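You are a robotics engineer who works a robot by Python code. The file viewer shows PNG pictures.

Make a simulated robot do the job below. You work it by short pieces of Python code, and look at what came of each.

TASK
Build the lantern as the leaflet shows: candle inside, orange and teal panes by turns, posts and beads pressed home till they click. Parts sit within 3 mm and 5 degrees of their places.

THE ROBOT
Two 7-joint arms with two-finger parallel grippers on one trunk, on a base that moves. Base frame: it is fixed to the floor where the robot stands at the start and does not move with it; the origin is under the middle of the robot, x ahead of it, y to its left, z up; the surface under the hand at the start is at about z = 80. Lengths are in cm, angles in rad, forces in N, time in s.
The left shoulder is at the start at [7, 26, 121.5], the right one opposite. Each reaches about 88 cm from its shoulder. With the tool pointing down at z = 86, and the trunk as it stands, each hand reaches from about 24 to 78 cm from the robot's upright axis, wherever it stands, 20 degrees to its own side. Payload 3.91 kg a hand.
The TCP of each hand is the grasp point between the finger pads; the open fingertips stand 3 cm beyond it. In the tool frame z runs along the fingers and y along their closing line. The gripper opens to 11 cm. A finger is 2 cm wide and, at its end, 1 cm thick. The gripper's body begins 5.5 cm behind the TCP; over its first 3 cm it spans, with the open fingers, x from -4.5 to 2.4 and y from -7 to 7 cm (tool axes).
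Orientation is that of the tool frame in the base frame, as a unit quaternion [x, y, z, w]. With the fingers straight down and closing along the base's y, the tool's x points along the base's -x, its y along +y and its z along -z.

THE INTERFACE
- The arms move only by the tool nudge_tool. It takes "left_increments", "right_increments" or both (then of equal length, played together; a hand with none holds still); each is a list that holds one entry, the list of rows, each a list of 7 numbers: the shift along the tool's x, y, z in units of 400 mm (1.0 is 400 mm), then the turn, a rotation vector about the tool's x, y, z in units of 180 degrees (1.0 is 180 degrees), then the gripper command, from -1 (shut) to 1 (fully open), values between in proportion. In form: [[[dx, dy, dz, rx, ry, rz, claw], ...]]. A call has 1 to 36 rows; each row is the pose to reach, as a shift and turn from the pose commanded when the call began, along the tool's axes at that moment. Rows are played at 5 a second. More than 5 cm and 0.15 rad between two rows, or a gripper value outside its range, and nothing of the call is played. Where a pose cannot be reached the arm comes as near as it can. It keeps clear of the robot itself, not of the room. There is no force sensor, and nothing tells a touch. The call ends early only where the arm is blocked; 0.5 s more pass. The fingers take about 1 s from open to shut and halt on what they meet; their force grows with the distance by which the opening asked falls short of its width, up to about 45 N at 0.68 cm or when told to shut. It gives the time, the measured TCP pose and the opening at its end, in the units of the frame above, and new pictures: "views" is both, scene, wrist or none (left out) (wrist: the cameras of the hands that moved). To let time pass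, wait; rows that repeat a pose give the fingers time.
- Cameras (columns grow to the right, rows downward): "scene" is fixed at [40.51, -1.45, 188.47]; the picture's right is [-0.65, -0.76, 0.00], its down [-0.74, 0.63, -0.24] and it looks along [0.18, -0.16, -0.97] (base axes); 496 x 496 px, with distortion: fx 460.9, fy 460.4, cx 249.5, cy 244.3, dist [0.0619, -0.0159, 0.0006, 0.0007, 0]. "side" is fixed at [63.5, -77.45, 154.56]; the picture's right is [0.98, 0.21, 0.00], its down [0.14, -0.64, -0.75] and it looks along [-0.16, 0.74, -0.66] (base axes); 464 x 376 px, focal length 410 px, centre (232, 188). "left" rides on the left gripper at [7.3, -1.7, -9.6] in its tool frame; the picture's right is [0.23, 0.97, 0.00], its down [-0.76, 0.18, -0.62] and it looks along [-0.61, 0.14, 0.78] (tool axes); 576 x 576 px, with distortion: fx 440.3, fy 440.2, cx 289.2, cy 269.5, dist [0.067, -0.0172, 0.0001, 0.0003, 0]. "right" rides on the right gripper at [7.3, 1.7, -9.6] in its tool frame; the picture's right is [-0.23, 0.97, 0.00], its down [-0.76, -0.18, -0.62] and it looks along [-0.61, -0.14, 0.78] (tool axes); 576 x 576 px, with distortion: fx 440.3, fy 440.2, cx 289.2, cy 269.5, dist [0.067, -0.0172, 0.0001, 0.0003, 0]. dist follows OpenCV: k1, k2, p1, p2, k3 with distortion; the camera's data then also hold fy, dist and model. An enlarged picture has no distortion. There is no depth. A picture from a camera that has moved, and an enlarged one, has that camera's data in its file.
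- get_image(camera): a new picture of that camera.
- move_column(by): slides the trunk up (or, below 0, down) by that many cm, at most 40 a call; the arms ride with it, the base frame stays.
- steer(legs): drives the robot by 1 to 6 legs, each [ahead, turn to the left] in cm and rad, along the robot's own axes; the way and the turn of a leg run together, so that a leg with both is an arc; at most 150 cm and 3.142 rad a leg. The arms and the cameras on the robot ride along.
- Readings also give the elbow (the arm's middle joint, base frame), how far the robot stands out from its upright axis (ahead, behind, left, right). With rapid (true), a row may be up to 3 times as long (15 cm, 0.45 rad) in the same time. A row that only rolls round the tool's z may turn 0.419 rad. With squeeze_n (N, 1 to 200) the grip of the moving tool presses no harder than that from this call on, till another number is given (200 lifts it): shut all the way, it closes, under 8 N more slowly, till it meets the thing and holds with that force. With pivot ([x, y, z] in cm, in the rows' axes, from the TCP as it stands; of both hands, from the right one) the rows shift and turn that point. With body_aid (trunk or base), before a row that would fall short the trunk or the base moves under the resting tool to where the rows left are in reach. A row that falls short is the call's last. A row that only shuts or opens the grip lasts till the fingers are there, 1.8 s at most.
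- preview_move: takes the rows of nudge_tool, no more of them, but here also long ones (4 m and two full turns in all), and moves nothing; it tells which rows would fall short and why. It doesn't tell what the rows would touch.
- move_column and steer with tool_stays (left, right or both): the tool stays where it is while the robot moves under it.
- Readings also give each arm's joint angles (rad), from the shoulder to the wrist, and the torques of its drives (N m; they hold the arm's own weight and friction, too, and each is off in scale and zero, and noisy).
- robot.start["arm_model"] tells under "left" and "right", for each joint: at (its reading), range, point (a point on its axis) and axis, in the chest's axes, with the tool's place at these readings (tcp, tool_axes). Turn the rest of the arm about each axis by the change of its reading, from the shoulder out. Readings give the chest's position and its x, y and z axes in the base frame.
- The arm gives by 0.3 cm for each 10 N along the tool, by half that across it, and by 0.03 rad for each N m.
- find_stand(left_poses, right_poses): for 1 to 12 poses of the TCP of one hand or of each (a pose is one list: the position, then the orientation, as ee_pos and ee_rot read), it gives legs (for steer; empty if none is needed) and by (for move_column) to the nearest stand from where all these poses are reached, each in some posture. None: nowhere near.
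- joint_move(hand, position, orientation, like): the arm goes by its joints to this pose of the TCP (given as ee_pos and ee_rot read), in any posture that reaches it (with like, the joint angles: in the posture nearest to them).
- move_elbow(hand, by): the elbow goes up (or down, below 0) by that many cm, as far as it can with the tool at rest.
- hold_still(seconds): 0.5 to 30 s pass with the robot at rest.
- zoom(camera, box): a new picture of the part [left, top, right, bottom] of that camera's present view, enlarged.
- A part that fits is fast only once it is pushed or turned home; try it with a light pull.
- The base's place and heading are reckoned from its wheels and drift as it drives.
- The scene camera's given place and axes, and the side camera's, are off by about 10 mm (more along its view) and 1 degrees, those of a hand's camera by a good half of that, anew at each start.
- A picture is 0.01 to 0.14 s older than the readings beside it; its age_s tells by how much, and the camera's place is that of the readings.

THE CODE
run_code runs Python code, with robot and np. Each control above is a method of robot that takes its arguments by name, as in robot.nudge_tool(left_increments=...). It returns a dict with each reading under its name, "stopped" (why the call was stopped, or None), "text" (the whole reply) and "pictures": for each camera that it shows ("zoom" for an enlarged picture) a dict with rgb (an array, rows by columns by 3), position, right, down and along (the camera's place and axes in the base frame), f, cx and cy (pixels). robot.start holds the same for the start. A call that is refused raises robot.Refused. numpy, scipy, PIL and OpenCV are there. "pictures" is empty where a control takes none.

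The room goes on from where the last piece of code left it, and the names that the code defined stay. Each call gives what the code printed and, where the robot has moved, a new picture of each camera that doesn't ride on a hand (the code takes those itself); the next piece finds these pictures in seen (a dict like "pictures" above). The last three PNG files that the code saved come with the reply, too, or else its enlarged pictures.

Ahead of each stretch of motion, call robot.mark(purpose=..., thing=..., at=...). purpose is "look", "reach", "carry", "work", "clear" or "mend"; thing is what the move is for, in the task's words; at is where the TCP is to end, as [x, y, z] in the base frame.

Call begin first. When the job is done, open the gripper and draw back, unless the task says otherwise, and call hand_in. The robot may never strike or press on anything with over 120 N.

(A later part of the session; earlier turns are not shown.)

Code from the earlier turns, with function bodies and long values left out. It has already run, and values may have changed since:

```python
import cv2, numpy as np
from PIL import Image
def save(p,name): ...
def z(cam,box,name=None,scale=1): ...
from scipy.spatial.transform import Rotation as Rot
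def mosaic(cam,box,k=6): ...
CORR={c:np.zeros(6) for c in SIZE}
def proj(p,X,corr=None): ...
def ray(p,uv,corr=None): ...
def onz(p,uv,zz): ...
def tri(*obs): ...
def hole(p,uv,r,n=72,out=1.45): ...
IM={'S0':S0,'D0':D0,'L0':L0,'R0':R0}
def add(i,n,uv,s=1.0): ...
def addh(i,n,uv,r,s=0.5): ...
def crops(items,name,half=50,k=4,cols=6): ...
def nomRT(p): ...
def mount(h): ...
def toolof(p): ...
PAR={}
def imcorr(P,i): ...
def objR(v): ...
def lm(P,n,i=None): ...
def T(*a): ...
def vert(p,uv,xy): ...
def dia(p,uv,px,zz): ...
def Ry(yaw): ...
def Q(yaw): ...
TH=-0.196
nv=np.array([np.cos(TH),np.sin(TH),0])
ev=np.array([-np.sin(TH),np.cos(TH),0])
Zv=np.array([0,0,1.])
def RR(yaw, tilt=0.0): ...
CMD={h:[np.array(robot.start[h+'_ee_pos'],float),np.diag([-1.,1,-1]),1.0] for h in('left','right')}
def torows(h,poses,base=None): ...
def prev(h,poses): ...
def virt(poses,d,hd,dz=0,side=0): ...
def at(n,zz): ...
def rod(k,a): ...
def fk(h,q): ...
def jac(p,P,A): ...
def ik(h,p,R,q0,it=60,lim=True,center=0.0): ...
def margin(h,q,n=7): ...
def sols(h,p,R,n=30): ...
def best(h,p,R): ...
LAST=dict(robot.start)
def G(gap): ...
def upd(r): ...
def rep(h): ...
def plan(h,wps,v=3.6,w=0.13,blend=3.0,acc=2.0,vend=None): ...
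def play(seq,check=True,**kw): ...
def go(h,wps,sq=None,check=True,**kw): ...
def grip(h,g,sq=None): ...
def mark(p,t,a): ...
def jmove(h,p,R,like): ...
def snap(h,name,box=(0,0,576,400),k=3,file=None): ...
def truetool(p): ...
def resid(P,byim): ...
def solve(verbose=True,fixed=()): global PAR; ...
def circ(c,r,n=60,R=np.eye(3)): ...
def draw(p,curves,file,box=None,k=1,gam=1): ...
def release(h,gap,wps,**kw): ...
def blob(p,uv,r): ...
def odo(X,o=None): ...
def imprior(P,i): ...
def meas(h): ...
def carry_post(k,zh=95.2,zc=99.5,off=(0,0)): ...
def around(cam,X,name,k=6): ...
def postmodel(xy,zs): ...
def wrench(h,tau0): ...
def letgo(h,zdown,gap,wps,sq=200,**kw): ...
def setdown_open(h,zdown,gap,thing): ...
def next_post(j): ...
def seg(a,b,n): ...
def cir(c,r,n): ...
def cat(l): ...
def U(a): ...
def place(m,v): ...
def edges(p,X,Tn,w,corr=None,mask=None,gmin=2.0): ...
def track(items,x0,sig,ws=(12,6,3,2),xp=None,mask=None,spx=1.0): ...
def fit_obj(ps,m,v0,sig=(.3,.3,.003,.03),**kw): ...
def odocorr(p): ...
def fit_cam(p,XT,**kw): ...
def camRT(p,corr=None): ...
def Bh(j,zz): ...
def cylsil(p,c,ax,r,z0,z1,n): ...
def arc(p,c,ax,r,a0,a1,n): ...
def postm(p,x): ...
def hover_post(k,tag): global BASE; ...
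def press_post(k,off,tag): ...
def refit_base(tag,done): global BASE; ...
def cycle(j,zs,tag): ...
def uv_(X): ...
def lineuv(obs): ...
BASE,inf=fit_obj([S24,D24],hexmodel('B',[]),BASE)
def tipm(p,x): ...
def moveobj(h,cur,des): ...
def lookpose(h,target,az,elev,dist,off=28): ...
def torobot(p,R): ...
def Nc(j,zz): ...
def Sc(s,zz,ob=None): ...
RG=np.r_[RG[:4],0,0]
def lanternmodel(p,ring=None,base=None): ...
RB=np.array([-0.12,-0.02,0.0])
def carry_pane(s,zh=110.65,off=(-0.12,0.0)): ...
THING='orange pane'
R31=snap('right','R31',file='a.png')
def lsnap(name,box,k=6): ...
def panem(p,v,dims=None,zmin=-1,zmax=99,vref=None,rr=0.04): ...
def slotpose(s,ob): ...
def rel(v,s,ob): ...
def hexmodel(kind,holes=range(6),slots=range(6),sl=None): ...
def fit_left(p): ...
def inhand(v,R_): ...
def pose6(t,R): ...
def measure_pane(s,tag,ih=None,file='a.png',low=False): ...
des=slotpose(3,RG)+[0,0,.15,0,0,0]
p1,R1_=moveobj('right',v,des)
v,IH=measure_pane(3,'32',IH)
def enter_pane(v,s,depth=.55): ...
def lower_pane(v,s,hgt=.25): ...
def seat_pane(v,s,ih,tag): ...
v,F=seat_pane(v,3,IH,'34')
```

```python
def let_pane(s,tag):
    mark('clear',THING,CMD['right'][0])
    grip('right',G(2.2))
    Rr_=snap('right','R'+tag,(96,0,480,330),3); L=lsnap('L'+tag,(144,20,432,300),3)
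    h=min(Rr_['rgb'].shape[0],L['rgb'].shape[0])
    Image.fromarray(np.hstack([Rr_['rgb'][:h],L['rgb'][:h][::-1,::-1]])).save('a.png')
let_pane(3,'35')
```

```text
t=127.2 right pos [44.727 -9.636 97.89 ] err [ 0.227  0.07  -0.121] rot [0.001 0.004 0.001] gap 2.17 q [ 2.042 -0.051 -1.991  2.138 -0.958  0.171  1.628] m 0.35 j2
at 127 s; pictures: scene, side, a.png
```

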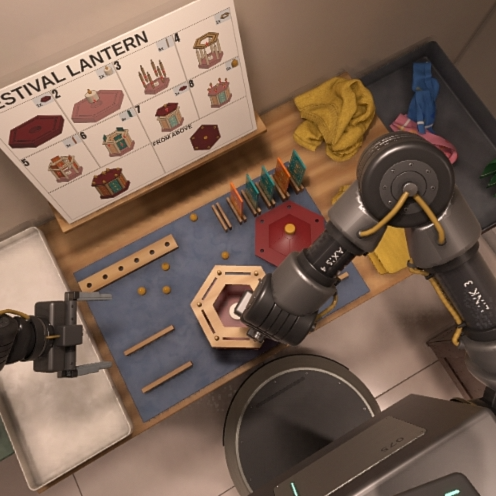

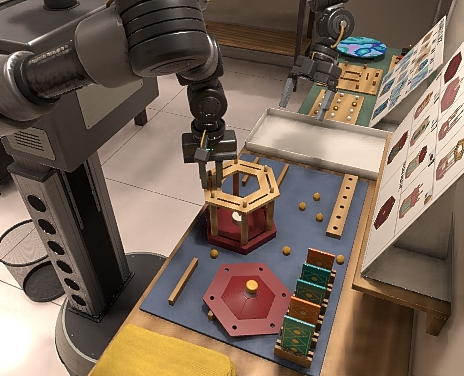

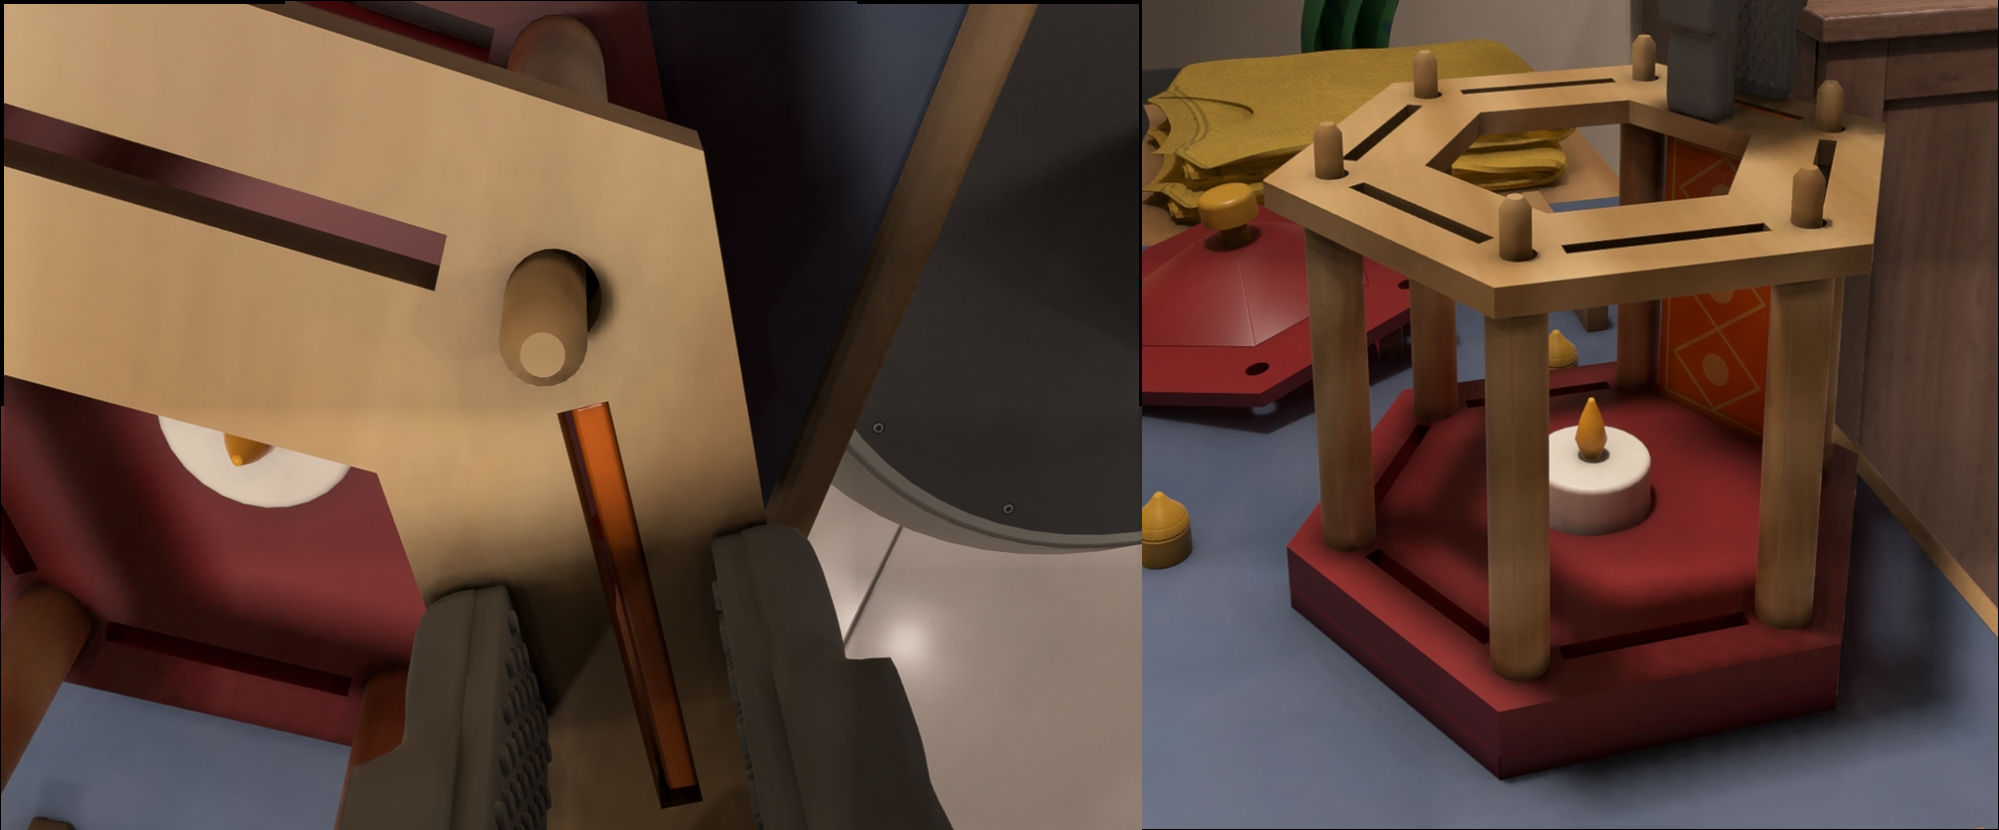

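```python
def refit_lantern(tag):
    global RG,BASE
    S=snap('scene','S'+tag,(180,256,290,368),6); Dd=snap('side','D'+tag,(190,140,290,260),6)
    g,inf=fit_obj([S,Dd],hexmodel('G',[],[]),RG[:4],sig=(.2,.2,.02,.02),ws=(6,4,2)); print('ring',g-RG[:4],inf['inl'],inf['n'])
    b,inf2=fit_obj([Dd],hexmodel('B',[]),BASE,sig=(.1,.1,.003,.01),ws=(5,3,2)); print('base',b-BASE,inf2['inl'],inf2['n'])
    assert inf['inl']>150
    RG=np.r_[g,0,0]
    if np.linalg.norm((b-BASE)[:2])>.035 or abs(b[3]-BASE[3])>.006: BASE=b; print('BASE updated')
def fetch_pane(j,s,tag):
    p=CMD['right'][0].copy(); tg=Nc(j,96.28)+RB+0.06*ev
    mark('reach',THING,tg)
    go('right',[(np.r_[p[:2],102.3],None,None),(np.r_[(tg-5*nv)[:2],102.3],RR(TH),None),(np.r_[tg[:2],101],None,None),(tg,None,None)],blend=2.2,acc=1.5,w=.145,v=4)
    refit_lantern(tag)
    Rr_=snap('right','R'+tag,(192,0,384,340),3); Rt,tt=truetool(Rr_)
    u=proj(Rr_,np.array([PAR[f'N{j}a'],PAR[f'N{j}b']])); draw(Rr_,[np.array([PAR[f'N{j}a'],PAR[f'N{j}b']])],'b.png')
    c=Rt.T@(Nc(j,93.94)-tt); print('pane top in tool',c); assert abs(c[1])<.35 and 1.8<c[2]<2.5
    grip('right',-1); assert .15<LAST['right_finger_gap']<.4
    carry_pane(s,zh=110.5,off=(-0.08,-0.03))
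    return measure_pane(s,tag+'h')
v,IH=fetch_pane(1,5,'36')
```

```text
t=132.0 right pos [ 69.898 -23.597  96.11 ] err [ 0.164  0.011 -0.17 ] rot [-0.001  0.006  0.006] gap 2.18 q [ 1.808 -0.002 -2.175  1.016 -1.168  0.517  2.616] m 0.30 j5
ring [-0.019  0.028 -0.002  0.   ] 296 312
base [-0.001 -0.008  0.    -0.001] 121 147
pane top in tool [ 0.076 -0.216  2.068]
t=132.6 right pos [ 70.018 -23.547  96.17 ] err [ 0.284  0.061 -0.11 ] rot [-0.001  0.006  0.006] gap 0.23 q [ 1.81  -0.003 -2.175  1.016 -1.168  0.517  2.616] m 0.30 j5
t=136.1 right pos [ 55.958 -12.037 110.43 ] err [ 0.328  0.033 -0.07 ] rot [-0.005  0.002  0.001] gap 0.23 q [ 2.199  0.023 -1.948  1.696 -1.136  0.581  2.21 ] m 0.33 j5
left inl 554 right inl 180 221 tool-cmd [ 0.225  0.026 -0.074] [-0.003  0.003  0.001]
pane {'n': 239, 'inl': 188, 'med': 0.46, 'sd': array([0.015, 0.016, 0.022, 0.003, 0.002, 0.002])} 
 ring {'bottom': array([-0.048, -0.011,  0.343]), 'cross': array([-0.048, -0.007]), 'rot': array([ 0.01 ,  0.   , -0.003])} 
 base {'bottom': array([-0.115,  0.05 , 12.144]), 'cross': array([-0.118,  0.167]), 'rot': array([ 0.01 ,  0.   , -0.003])}
 in hand [ 0.075  0.1   15.208] [-0.01  -0.004  0.003]
at 136 s; pictures: scene, side, b.png, a.png
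```

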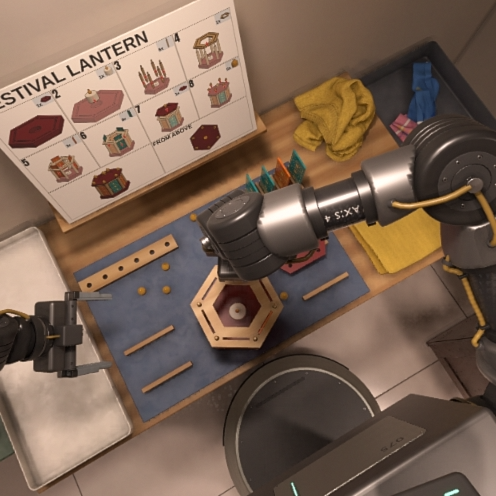

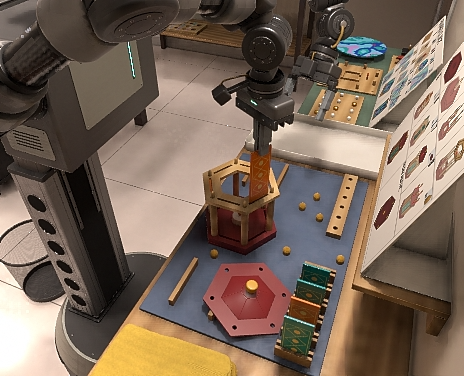

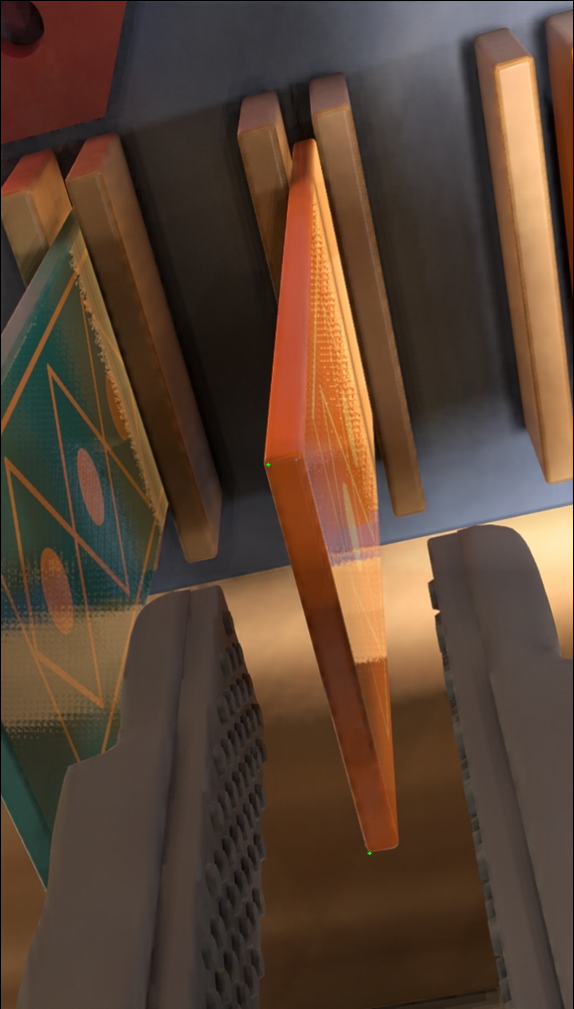

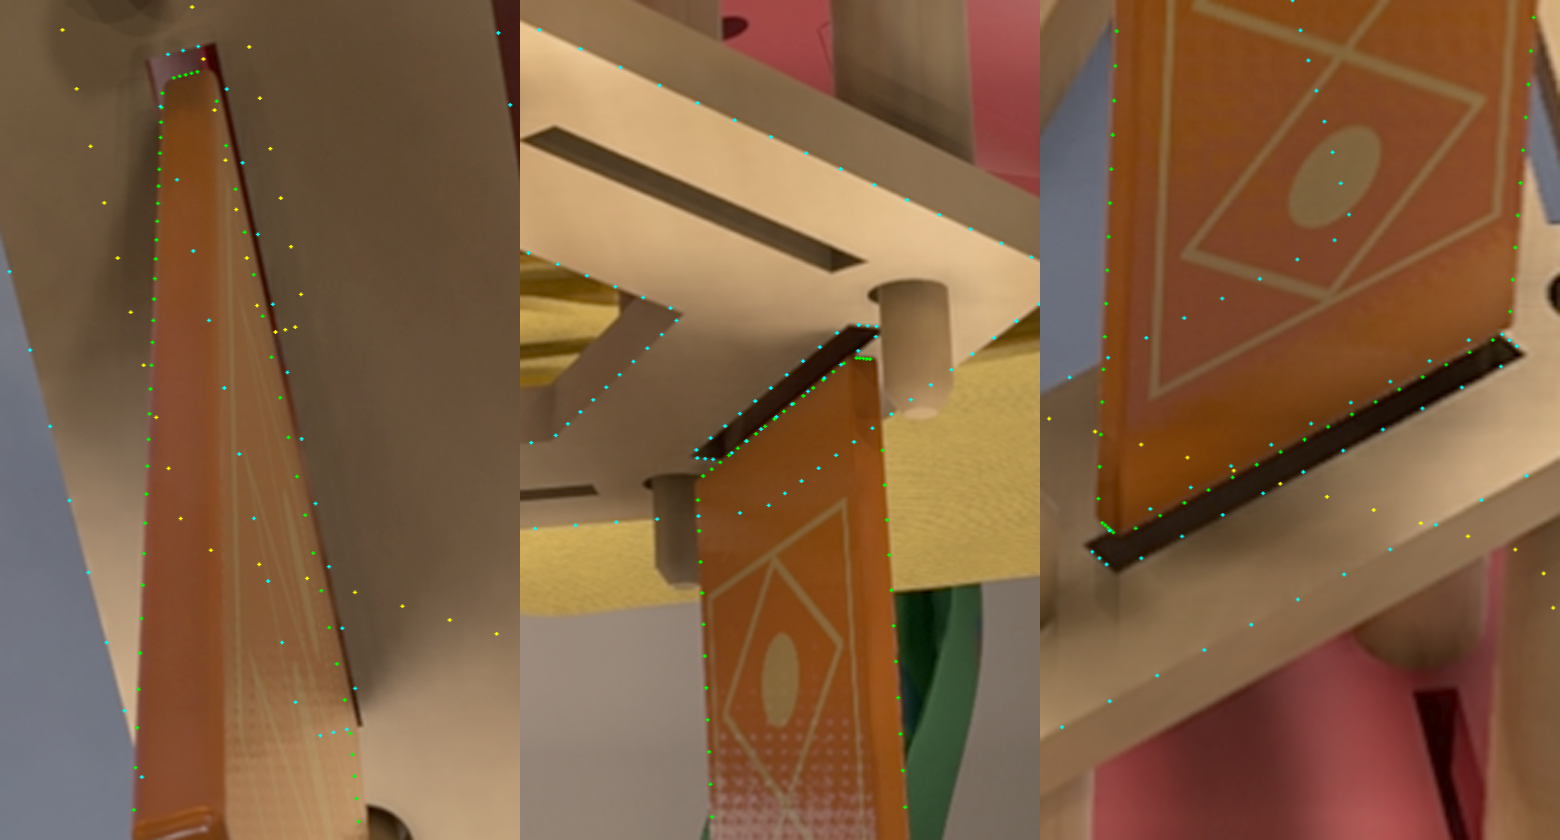

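```python
v,F=enter_pane(v,5)
assert F[2]<8
lower_pane(v,5)
v,IH2=measure_pane(5,'37',IH,low=True)
```

```text
t=137.1 right pos [ 55.878 -12.038 109.43 ] err [ 0.215 -0.004 -0.177] rot [-0.005  0.002  0.001] gap 0.23 q [ 2.182  0.021 -1.95   1.705 -1.131  0.557  2.222] m 0.34 j5
force [ 0.263 -0.999 -0.19 ] went down 1.0 of 0.8931213499731456
shift [ -0.09    0.105 -11.003]
t=139.4 right pos [ 55.728 -11.968  98.61 ] err [ 0.156 -0.039  0.006] rot [ 0.003  0.003 -0.002] gap 0.23 q [ 1.986 -0.007 -2.044  1.751 -1.037  0.319  2.276] m 0.39 j2
left inl 509 right inl 73 113 tool-cmd [ 0.104  0.063 -0.109] [ 0.002  0.001 -0.004]
pane {'n': 98, 'inl': 33, 'med': 1.26, 'sd': array([0.036, 0.037, 0.035, 0.004, 0.003, 0.003])} 
 ring {'bottom': array([  0.086,   0.092, -11.602]), 'cross': array([-0.005,  0.096]), 'rot': array([-0.   , -0.008, -0.003])} 
 base {'bottom': array([0.019, 0.152, 0.199]), 'cross': array([0.021, 0.152]), 'rot': array([-0.   , -0.008, -0.004])}
 in hand [ 0.077  0.103 15.22 ] [-0.01  -0.004  0.003]
at 139 s; pictures: scene, side, a.png
```

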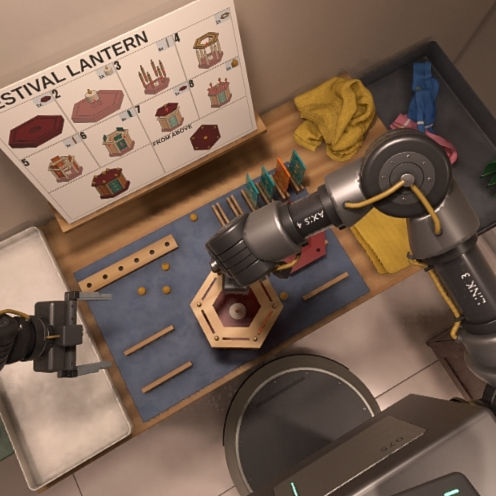

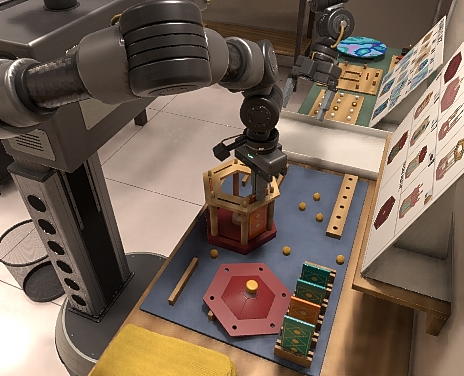

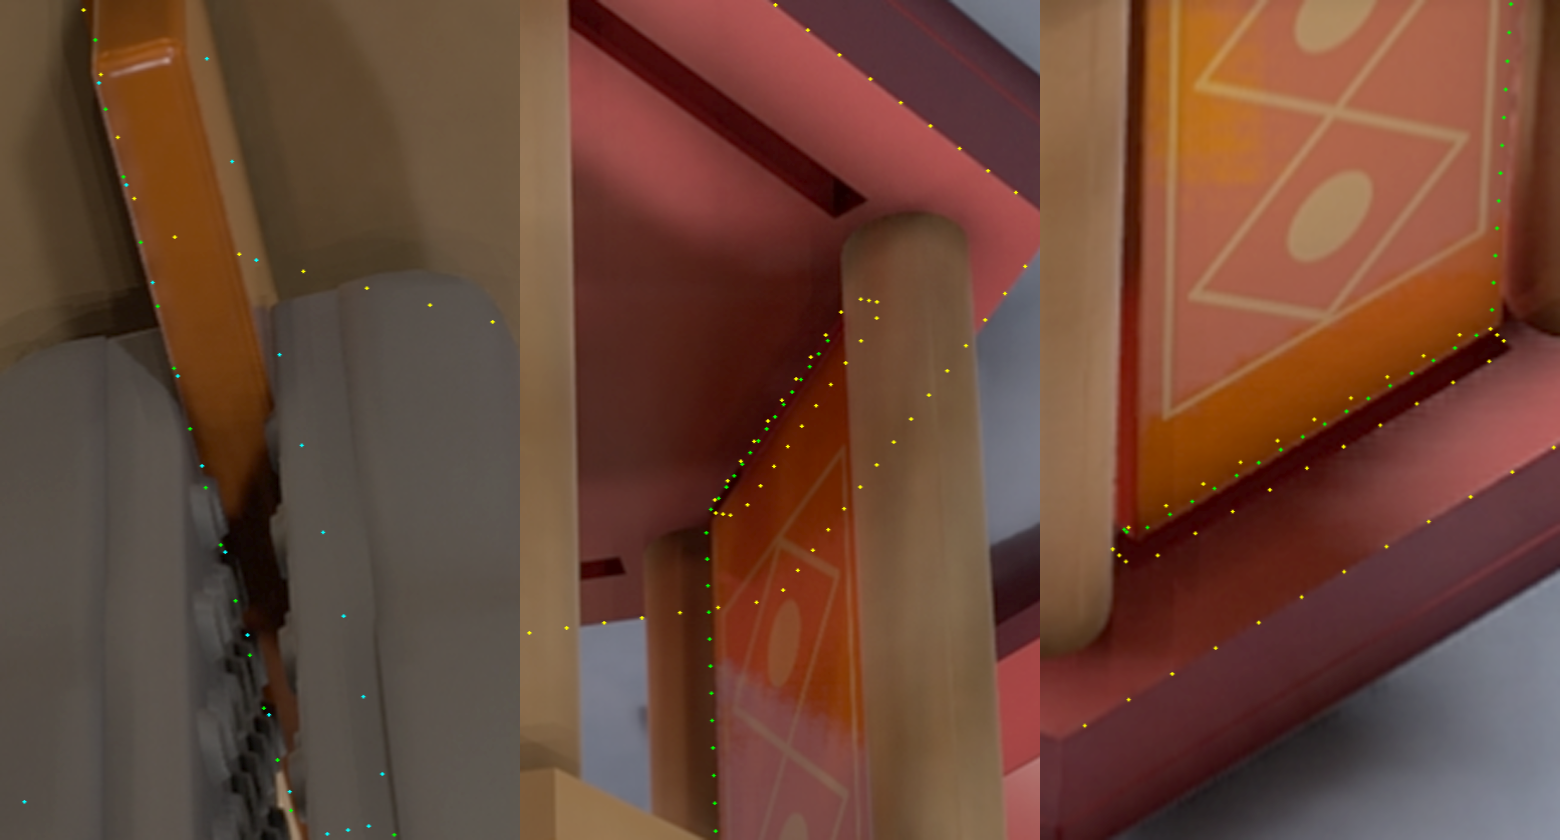

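```python
def occl(p,X,u=None):
    t=camRT(p)[1]; ok=np.ones(len(X),bool); ring=RG[2]
    for zz in(ring,ring-.8):
        below=X[:,2]<zz+.03; q=X+(t-X)*((zz-X[:,2])/(t[2]-X[:,2]))[:,None]-RG[:3]
        hx=np.max([q@U(RG[3]+np.pi/6+k*np.pi/3) for k in range(6)],0); ok&=~(below&(hx<8.35)&(hx>4.2))
    for j in range(6):
        c=Bh(j,0)[:2]; d=t[:2]-X[:,:2]; sp=np.clip(((c-X[:,:2])*d).sum(1)/(d*d).sum(1),0,1)
        dist=np.linalg.norm(X[:,:2]+d*sp[:,None]-c,axis=1); zz=X[:,2]+(t[2]-X[:,2])*sp
        ok&=~(((dist<.9)&(zz<94.3))|((dist<.5)&(zz<96.6)))
    return ok
def refit_foot(v,s,tag,cams='LD',file='a.png',start=None):
    ps=[IM[c+tag] for c in cams]; Rs=objR(slotpose(s,BASE)); out=[]
    for dy in(-.15,-.075,0,.075,.15):
        x0=v+np.r_[Rs@[0,dy,0],0,0,0]
        x,inf=track([(p,lambda x,p=p:(*panem(p,x,vref=v,zmax=94,zmin=83.1),None)) for p in ps],x0,[.15,.15,.06,.004,.006,.006],ws=(3,2,2),mask=occl,xp=v)
        out.append((inf['inl'],x)); print(dy,inf['inl'],inf['n'],inf['med'],rel(x,s,BASE)['bottom'],rel(x,s,RG)['cross'])
    x=max(out,key=lambda o:o[0])[1]; ims=[]
    for p in ps:
        k=4 if p['cam']=='left' else 5
        u=proj(p,x[:3]).astype(int); hw,hh=int(400/k),int(400/k); X=panem(p,x,zmax=200,zmin=83.1)[0]; X=X[occl(p,X)]
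        q=dict(p); q['rgb']=np.pad(p['rgb'],((400,400),(400,400),(0,0))); q['cx']=p['cx']+400; q['cy']=p['cy']+400; u=u+400
        ims.append(cv2.resize(draw(q,[X,place(hexmodel('B',[],[s]),BASE)[0]],None,(u[0]-hw,u[1]-hh,u[0]+hw,u[1]+hh),k,.6),(800,800)))
    Image.fromarray(np.hstack(ims)).save(file); return x
v2=refit_foot(v,5,'37')
```

```text
-0.15 48 57 0.21 [0.004 0.072 0.216] [-0.023  0.016]
-0.075 47 57 0.24 [0.006 0.072 0.216] [-0.02   0.017]
0 39 54 0.39 [0.035 0.097 0.188] [0.007 0.038]
0.075 47 57 0.58 [0.033 0.109 0.174] [0.008 0.045]
0.15 32 40 0.36 [-0.088  0.198  0.205] [-0.125  0.153]
at 139 s; pictures: a.png
```

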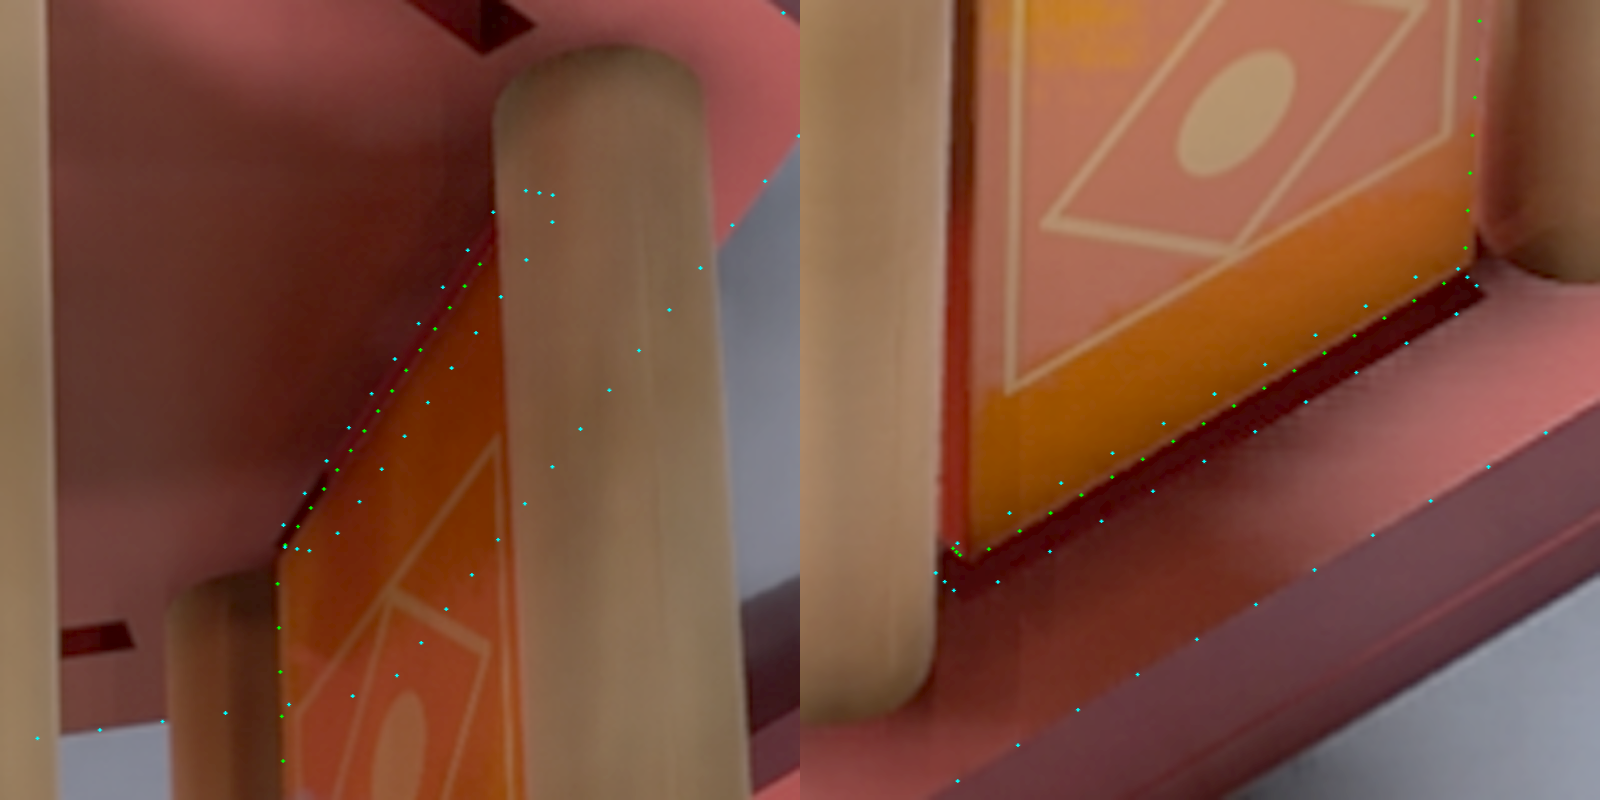

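```python
def seat_pane(v,s,ih,tag,gain=.85):
    tau0=np.array(LAST['right_joint torques']); r=rel(v,s,BASE)['bottom']; Rs=objR(slotpose(s,BASE))
    tipz=v[2]+ih[0][2]-3.01; dz=tipz-RG[2]-.03; print('down',dz,'into groove by',dz-r[2])
    d=-Rs@np.r_[r[0]*(abs(r[0])>.05),gain*r[1]*(abs(r[1])>.03),0]; p=CMD['right'][0]+d; R=CMD['right'][1]
    play({'right':[(p-[0,0,t],R,-1) for t in(.0,.1,dz*.6,dz)]})
    F=wrench('right',tau0); print('force',F)
    return measure_pane(s,tag,ih,low=True)[0],F
v,F=seat_pane(v2,5,IH,'38')
```

```text
down 0.5830130946619658 into groove by 0.3669637764014919
t=140.6 right pos [ 55.828 -11.968  97.92 ] err [ 0.21   0.002 -0.101] rot [ 0.002  0.005 -0.002] gap 0.23 q [ 1.974 -0.01  -2.049  1.742 -1.035  0.311  2.271] m 0.39 j2
force [ 0.857 -0.408 -0.926]
left inl 512 right inl 90 120 tool-cmd [ 0.22   0.031 -0.13 ] [ 0.002  0.004 -0.003]
pane {'n': 73, 'inl': 33, 'med': 1.11, 'sd': array([0.043, 0.045, 0.036, 0.004, 0.003, 0.003])} 
 ring {'bottom': array([  0.131,  -0.057, -12.165]), 'cross': array([ 0.051, -0.079]), 'rot': array([ 0.002, -0.007, -0.002])} 
 base {'bottom': array([ 0.064,  0.003, -0.364]), 'cross': array([0.062, 0.002]), 'rot': array([ 0.002, -0.007, -0.003])}
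 in hand [ 0.069  0.091 15.18 ] [-0.01  -0.004  0.003]
at 141 s; pictures: scene, side, a.png
```

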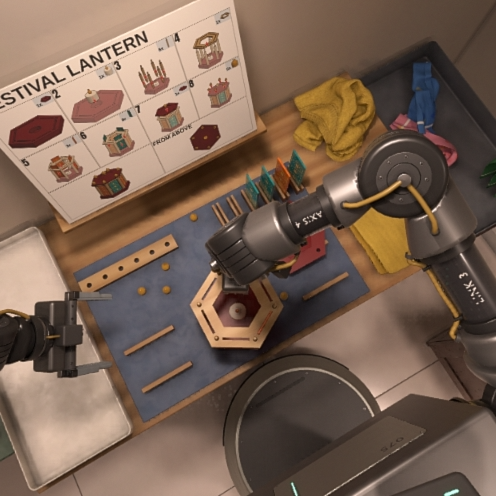

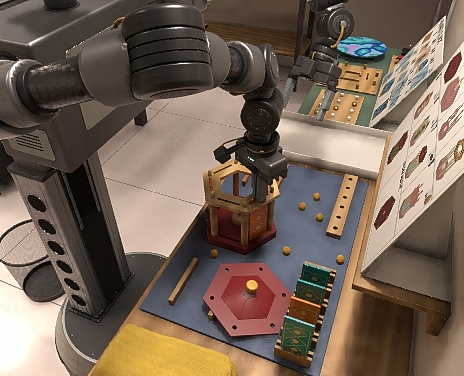

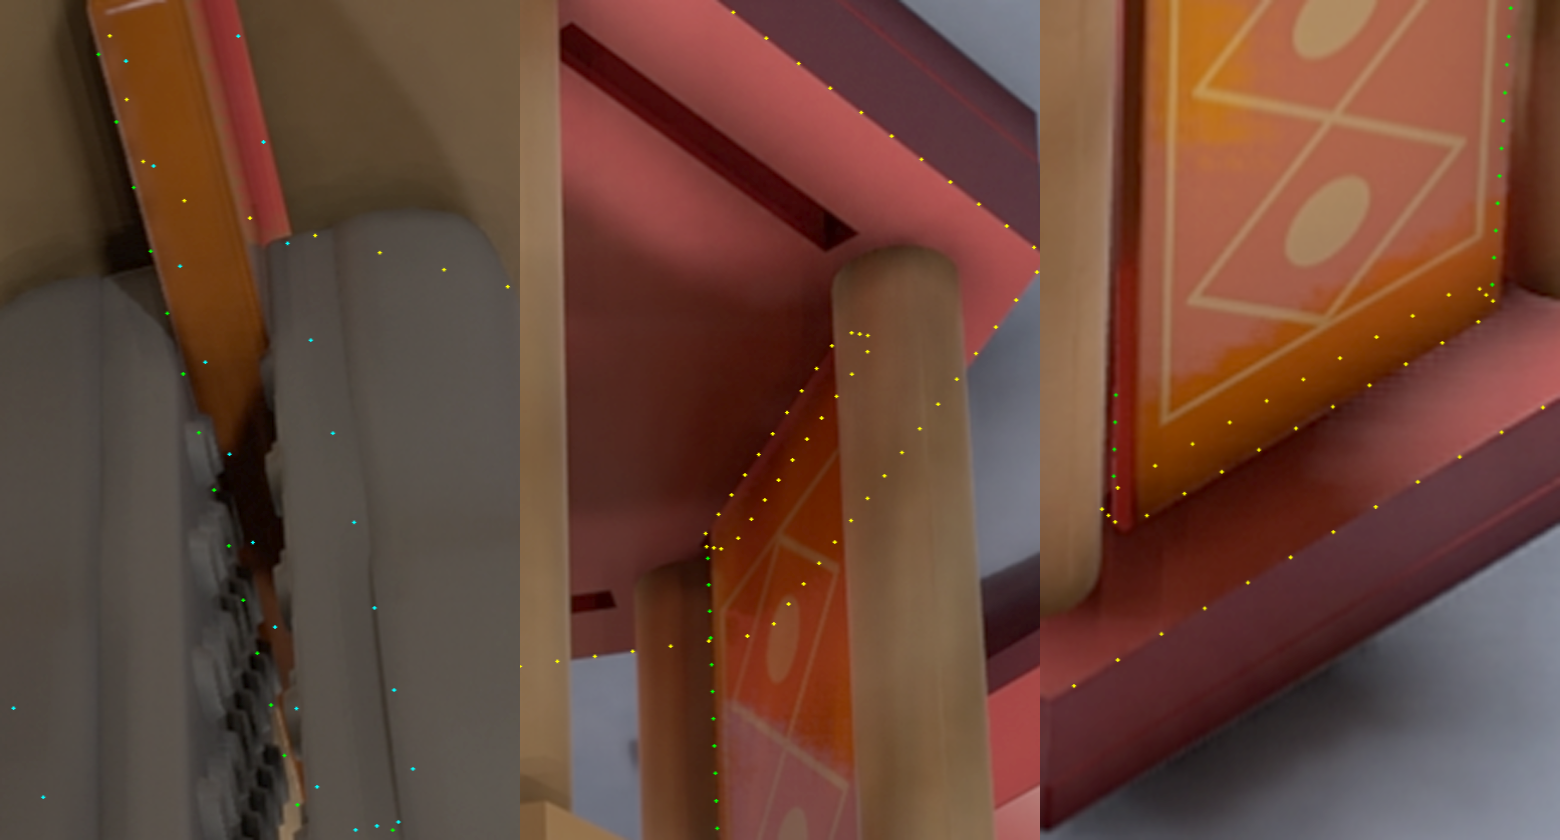

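```python
let_pane(5,'39')
```

```text
t=141.4 right pos [ 55.828 -11.958  97.93 ] err [ 0.21   0.012 -0.091] rot [0.002 0.005 0.004] gap 2.18 q [ 1.974 -0.01  -2.051  1.742 -1.035  0.312  2.265] m 0.39 j2
at 141 s; pictures: scene, side, a.png
```

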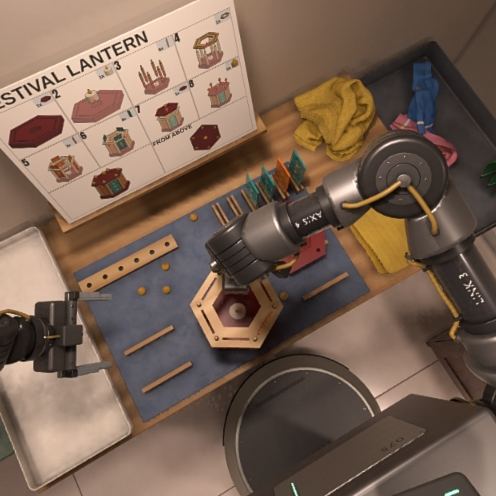

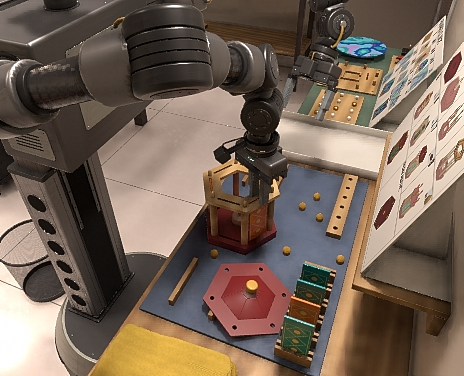

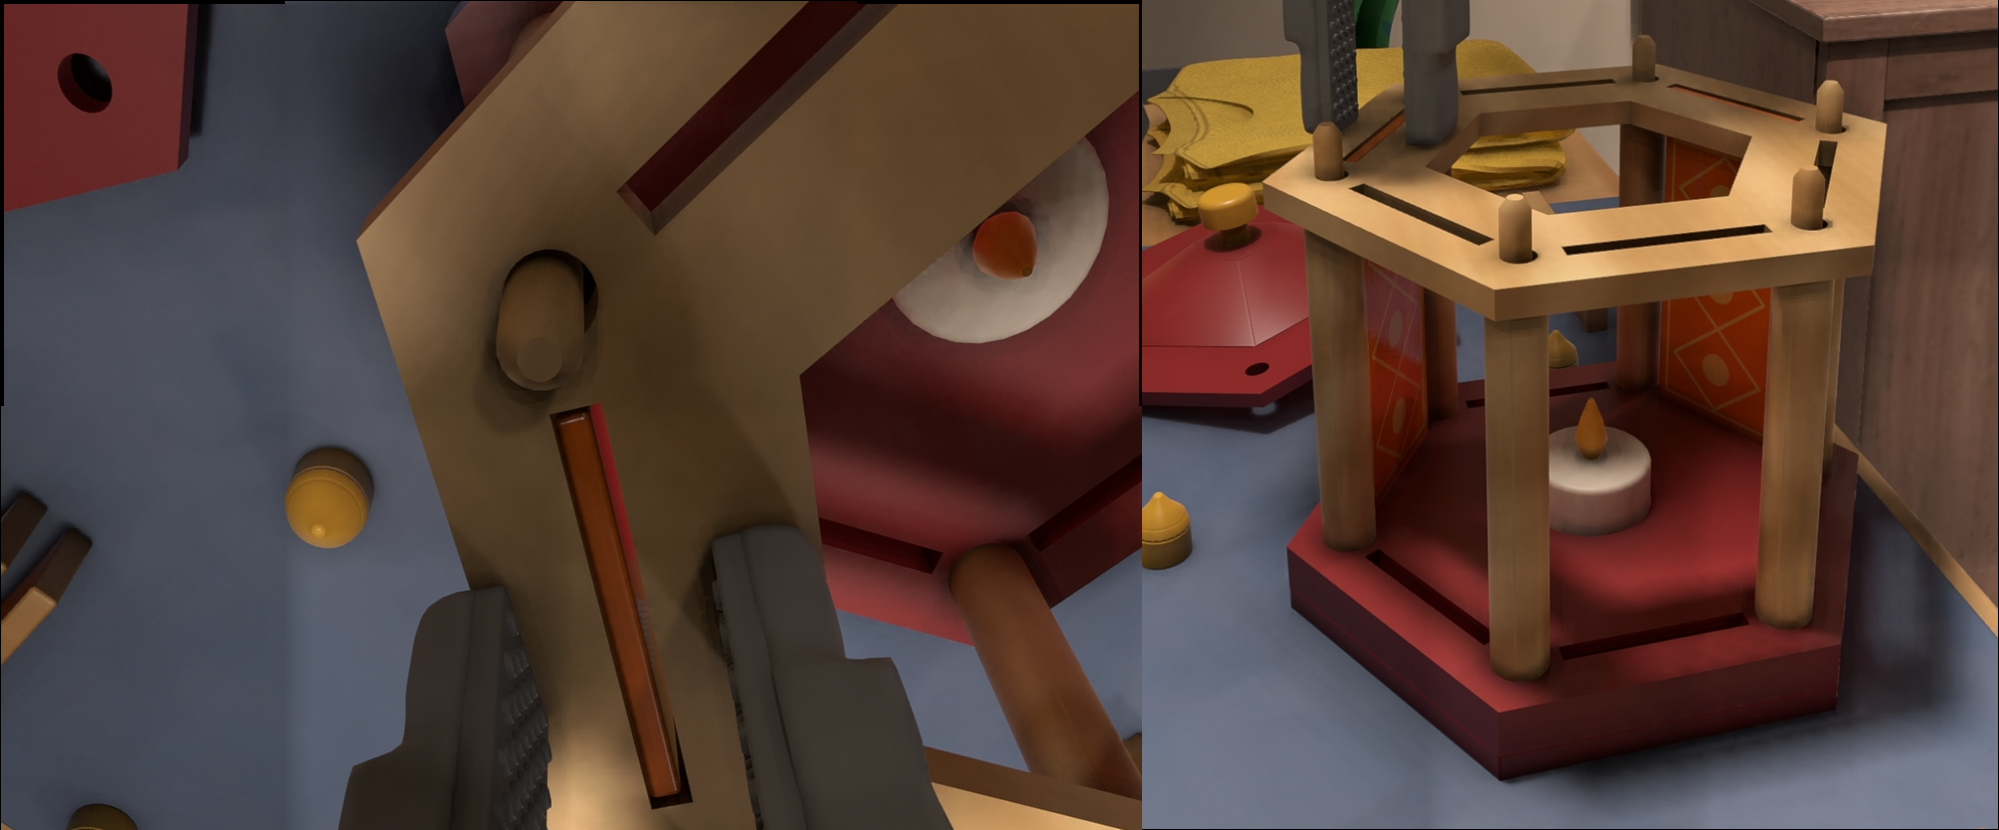

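```python
v,IH=fetch_pane(4,1,'40')
```

```text
t=144.7 right pos [ 67.599 -35.407  96.02 ] err [ 0.211 -0.039 -0.26 ] rot [-0.002  0.002  0.004] gap 2.18 q [ 1.843  0.262 -2.19   1.18  -1.154  0.449  2.499] m 0.31 j5
ring [ 0.011  0.056 -0.002  0.   ] 240 258
base [-0.006 -0.01  -0.    -0.001] 95 131
pane top in tool [ 0.084 -0.084  2.104]
t=145.5 right pos [ 67.629 -35.387  96.   ] err [ 0.241 -0.019 -0.28 ] rot [-0.002  0.002  0.004] gap 0.27 q [ 1.841  0.26  -2.19   1.178 -1.154  0.449  2.498] m 0.31 j5
t=151.9 right pos [ 52.151  -1.223 110.3  ] err [ 0.092 -0.021 -0.2  ] rot [0.003 0.01  0.004] gap 0.27 q [ 2.368 -0.241 -2.058  1.676 -0.771  0.705  0.445] m 0.16 j2
left inl 493 right inl 136 205 tool-cmd [ 0.183 -0.011  0.012] [0.002 0.009 0.004]
pane {'n': 193, 'inl': 138, 'med': 0.55, 'sd': array([0.02 , 0.013, 0.018, 0.003, 0.001, 0.003])} 
 ring {'bottom': array([0.082, 0.047, 0.313]), 'cross': array([0.085, 0.048]), 'rot': array([ 0.004, -0.01 ,  0.014])} 
 base {'bottom': array([ 0.162,  0.013, 12.112]), 'cross': array([0.282, 0.067]), 'rot': array([ 0.004, -0.01 ,  0.014])}
 in hand [-0.049  0.027 15.327] [-0.004 -0.001 -0.011]
at 152 s; pictures: scene, side, b.png, a.png
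```

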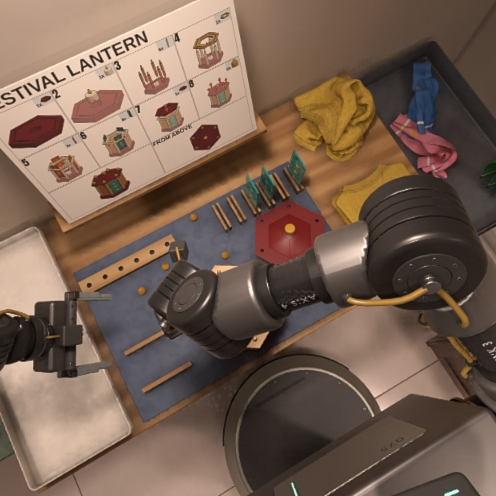

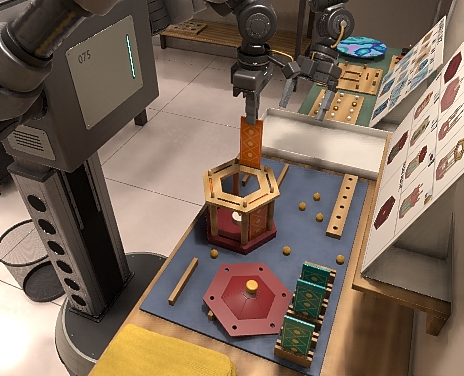

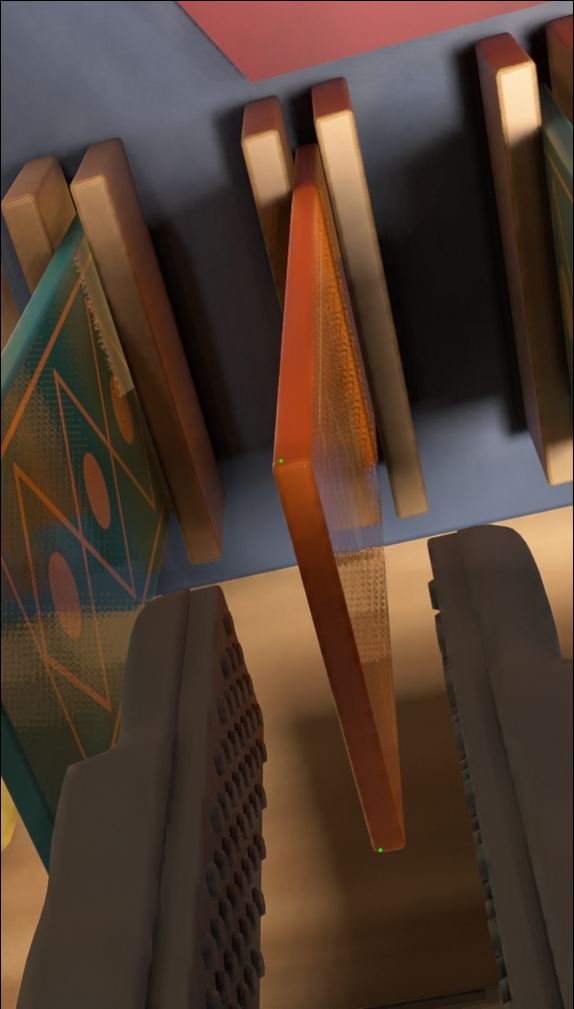

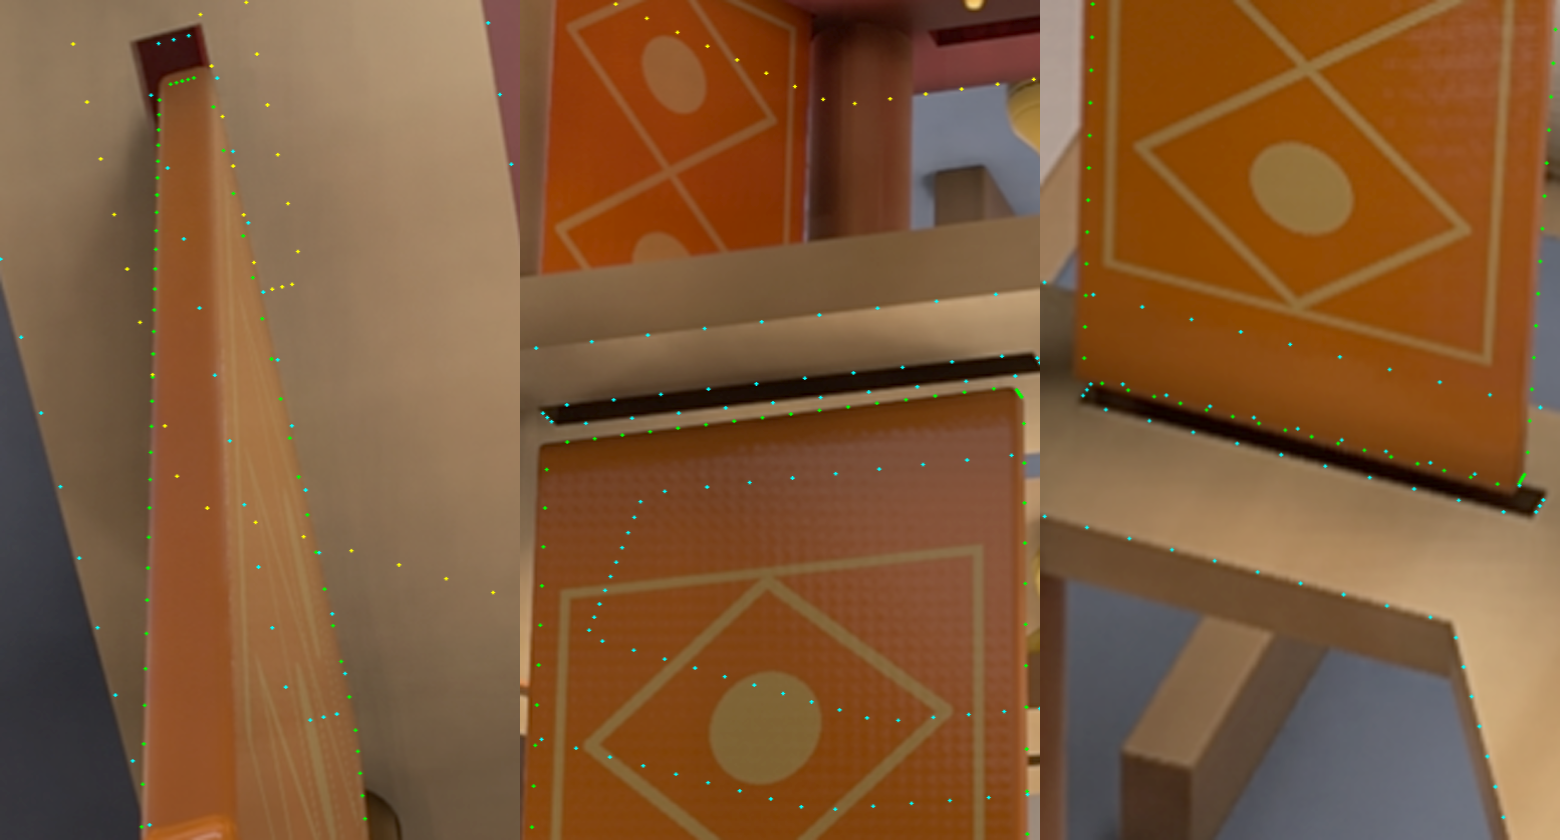

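```python
def score(items,x,mask=None):
    sc=0;n=0
    for p,f in items:
        X,Tn,c=f(x); ok,q,nn=edges(p,X,Tn,3,c,mask); r=((proj(p,X[ok],c)-q[ok])*nn[ok]).sum(1); sc+=np.exp(-.5*(r/.7)**2).sum(); n+=ok.sum()
    return sc
def mtrack(items,x0,sig,ns=10,ws=(8,4,2),mask=None,spread=1.0,spx=.6):
    rs=np.random.default_rng(1); out=[]; sig=np.array(sig)
    for k in range(ns):
        x,inf=track(items,x0+(k>0)*spread*sig*rs.normal(size=len(x0))*.6,sig,ws=ws,xp=np.array(x0),mask=mask,spx=spx)
        out.append((score(items,x,mask)-.5*np.sum(((x-x0)/sig)**2),x,inf))
    out.sort(key=lambda o:-o[0]); out[0][2]['scores']=[round(o[0]) for o in out[:5]]; return out[0][1],out[0][2]
def vismodel(p):
    X,Tn=lanternmodel(p); k=occl(p,X)|(X[:,2]>RG[2]-.01)
    if p['cam']=='right': k&=X[:,2]>RG[2]-.01
    l=[(X[k],Tn[k])]
    if p['cam']=='right': l+=[cir(Bh(j,96.355),.205,12) for j in range(6)]
    return cat(l)
def fit_right(p,XT=None):
    XT=vismodel(p) if XT is None else XT; c0=odocorr(p); c=CORR['right']
    x,inf=mtrack([(p,lambda x:(XT[0],XT[1],c+x))],c0,[.1,.1,.1,.002,.002,.002],ws=(12,6,3,2)); p['corr']=x; return inf
def show_pane(v,s,ps,low,file='a.png'):
    ims=[]; ring=RG[2]
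    for p in ps:
        k={'right':2.4,'left':2.4,'side':3.6}[p['cam']]
        u=proj(p,np.r_[v[:2],max(v[2],ring)] if (p['cam']=='right' or not low) else v[:3]).astype(int); hw,hh=int(280/k),int(420/k)
        q=dict(p); q['rgb']=np.pad(p['rgb'],((400,400),(400,400),(0,0))); q['cx']=p['cx']+400; q['cy']=p['cy']+400; u=u+400
        X=panem(p,v,zmax=200,zmin=83.1)[0]; X=X[occl(p,X)]
        cur=[X,place(hexmodel('G',[],[s]),RG)[0]]+([place(hexmodel('B',[],[s]),BASE)[0]] if low and p['cam']!='right' else [])
        ims.append(cv2.resize(draw(q,cur,None,(u[0]-hw,u[1]-hh,u[0]+hw,u[1]+hh),k,.7),(560,840)))
    Image.fromarray(np.hstack(ims)).save(file)
def measure_pane(s,tag,ih=None,low=False,new=True,cams='RLD'):
    if new:
        snap('right','R'+tag,(96,0,480,330) if low else (0,0,576,400),3); lsnap('L'+tag,(144,20,432,400),3); snap('side','D'+tag,(190,110,290,260),6)
    Rr_,L,Dd=[IM[c+tag] for c in 'RLD']
    il=fit_left(L)[0]; ir=fit_right(Rr_)
    Rt,tt=truetool(Rr_); print('left inl',il['inl'],'right',ir['inl'],ir['n'],ir['scores'],'tool-cmd',tt-CMD['right'][0],Rot.from_matrix(Rt@CMD['right'][1].T).as_rotvec())
    v0=pose6(tt+Rt[:,2]*15.2,Rt@np.diag([-1.,1,-1])) if ih is None else pose6(tt+Rt@ih[0],Rt@ih[1])
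    ps=[IM[c+tag] for c in cams]
    v,inf=mtrack([(p,lambda x,p=p:(*panem(p,x,vref=v0,zmax=200,zmin=83.1),None)) for p in ps],v0,[.12,.12,.12,.006,.008,.008] if ih is None else [.09,.09,.05,.004,.005,.005],ws=(6,3,2) if ih is None else (4,2,2),mask=occl,ns=14)
    print('pane',inf['inl'],inf['n'],inf['scores'],'\n ring',rel(v,s,RG),'\n base',rel(v,s,BASE)); ih2=inhand(v,Rr_); print(' in hand',ih2[0],Rot.from_matrix(ih2[1]@np.diag([-1.,1,-1])).as_rotvec())
    show_pane(v,s,(Rr_,L,Dd),low); return v,ih2
g,inf=mtrack([(p,lambda x:(*place(hexmodel('G',[]),x),None)) for p in (IM['S40'],IM['D40'])],RG[:4],[.1,.1,.01,.01],ws=(4,2),ns=4); print(g-RG[:4],inf,RG)
v,IH=measure_pane(1,'40h',new=False)
```

```text
[ 0.004 -0.004 -0.002 -0.   ] {'n': 510, 'inl': 450, 'med': 0.35, 'sd': array([0.005, 0.005, 0.007, 0.001]), 'scores': [394, 394, 394, 394]} [50.811 -7.612 94.873 -0.204  0.     0.   ]
left inl 493 right 136 167 [119, 119, 119, 119, 119] tool-cmd [ 0.103 -0.028 -0.111] [0.002 0.008 0.003]
pane 170 231 [151, 151, 148, 143, 138] 
 ring {'bottom': array([0.093, 0.089, 0.289]), 'cross': array([0.096, 0.091]), 'rot': array([ 0.004, -0.01 ,  0.012])} 
 base {'bottom': array([ 0.173,  0.056, 12.087]), 'cross': array([0.29, 0.11]), 'rot': array([ 0.004, -0.01 ,  0.012])}
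 in hand [ 0.006  0.043 15.227] [-0.005 -0.001 -0.009]
at 152 s; pictures: a.png
```

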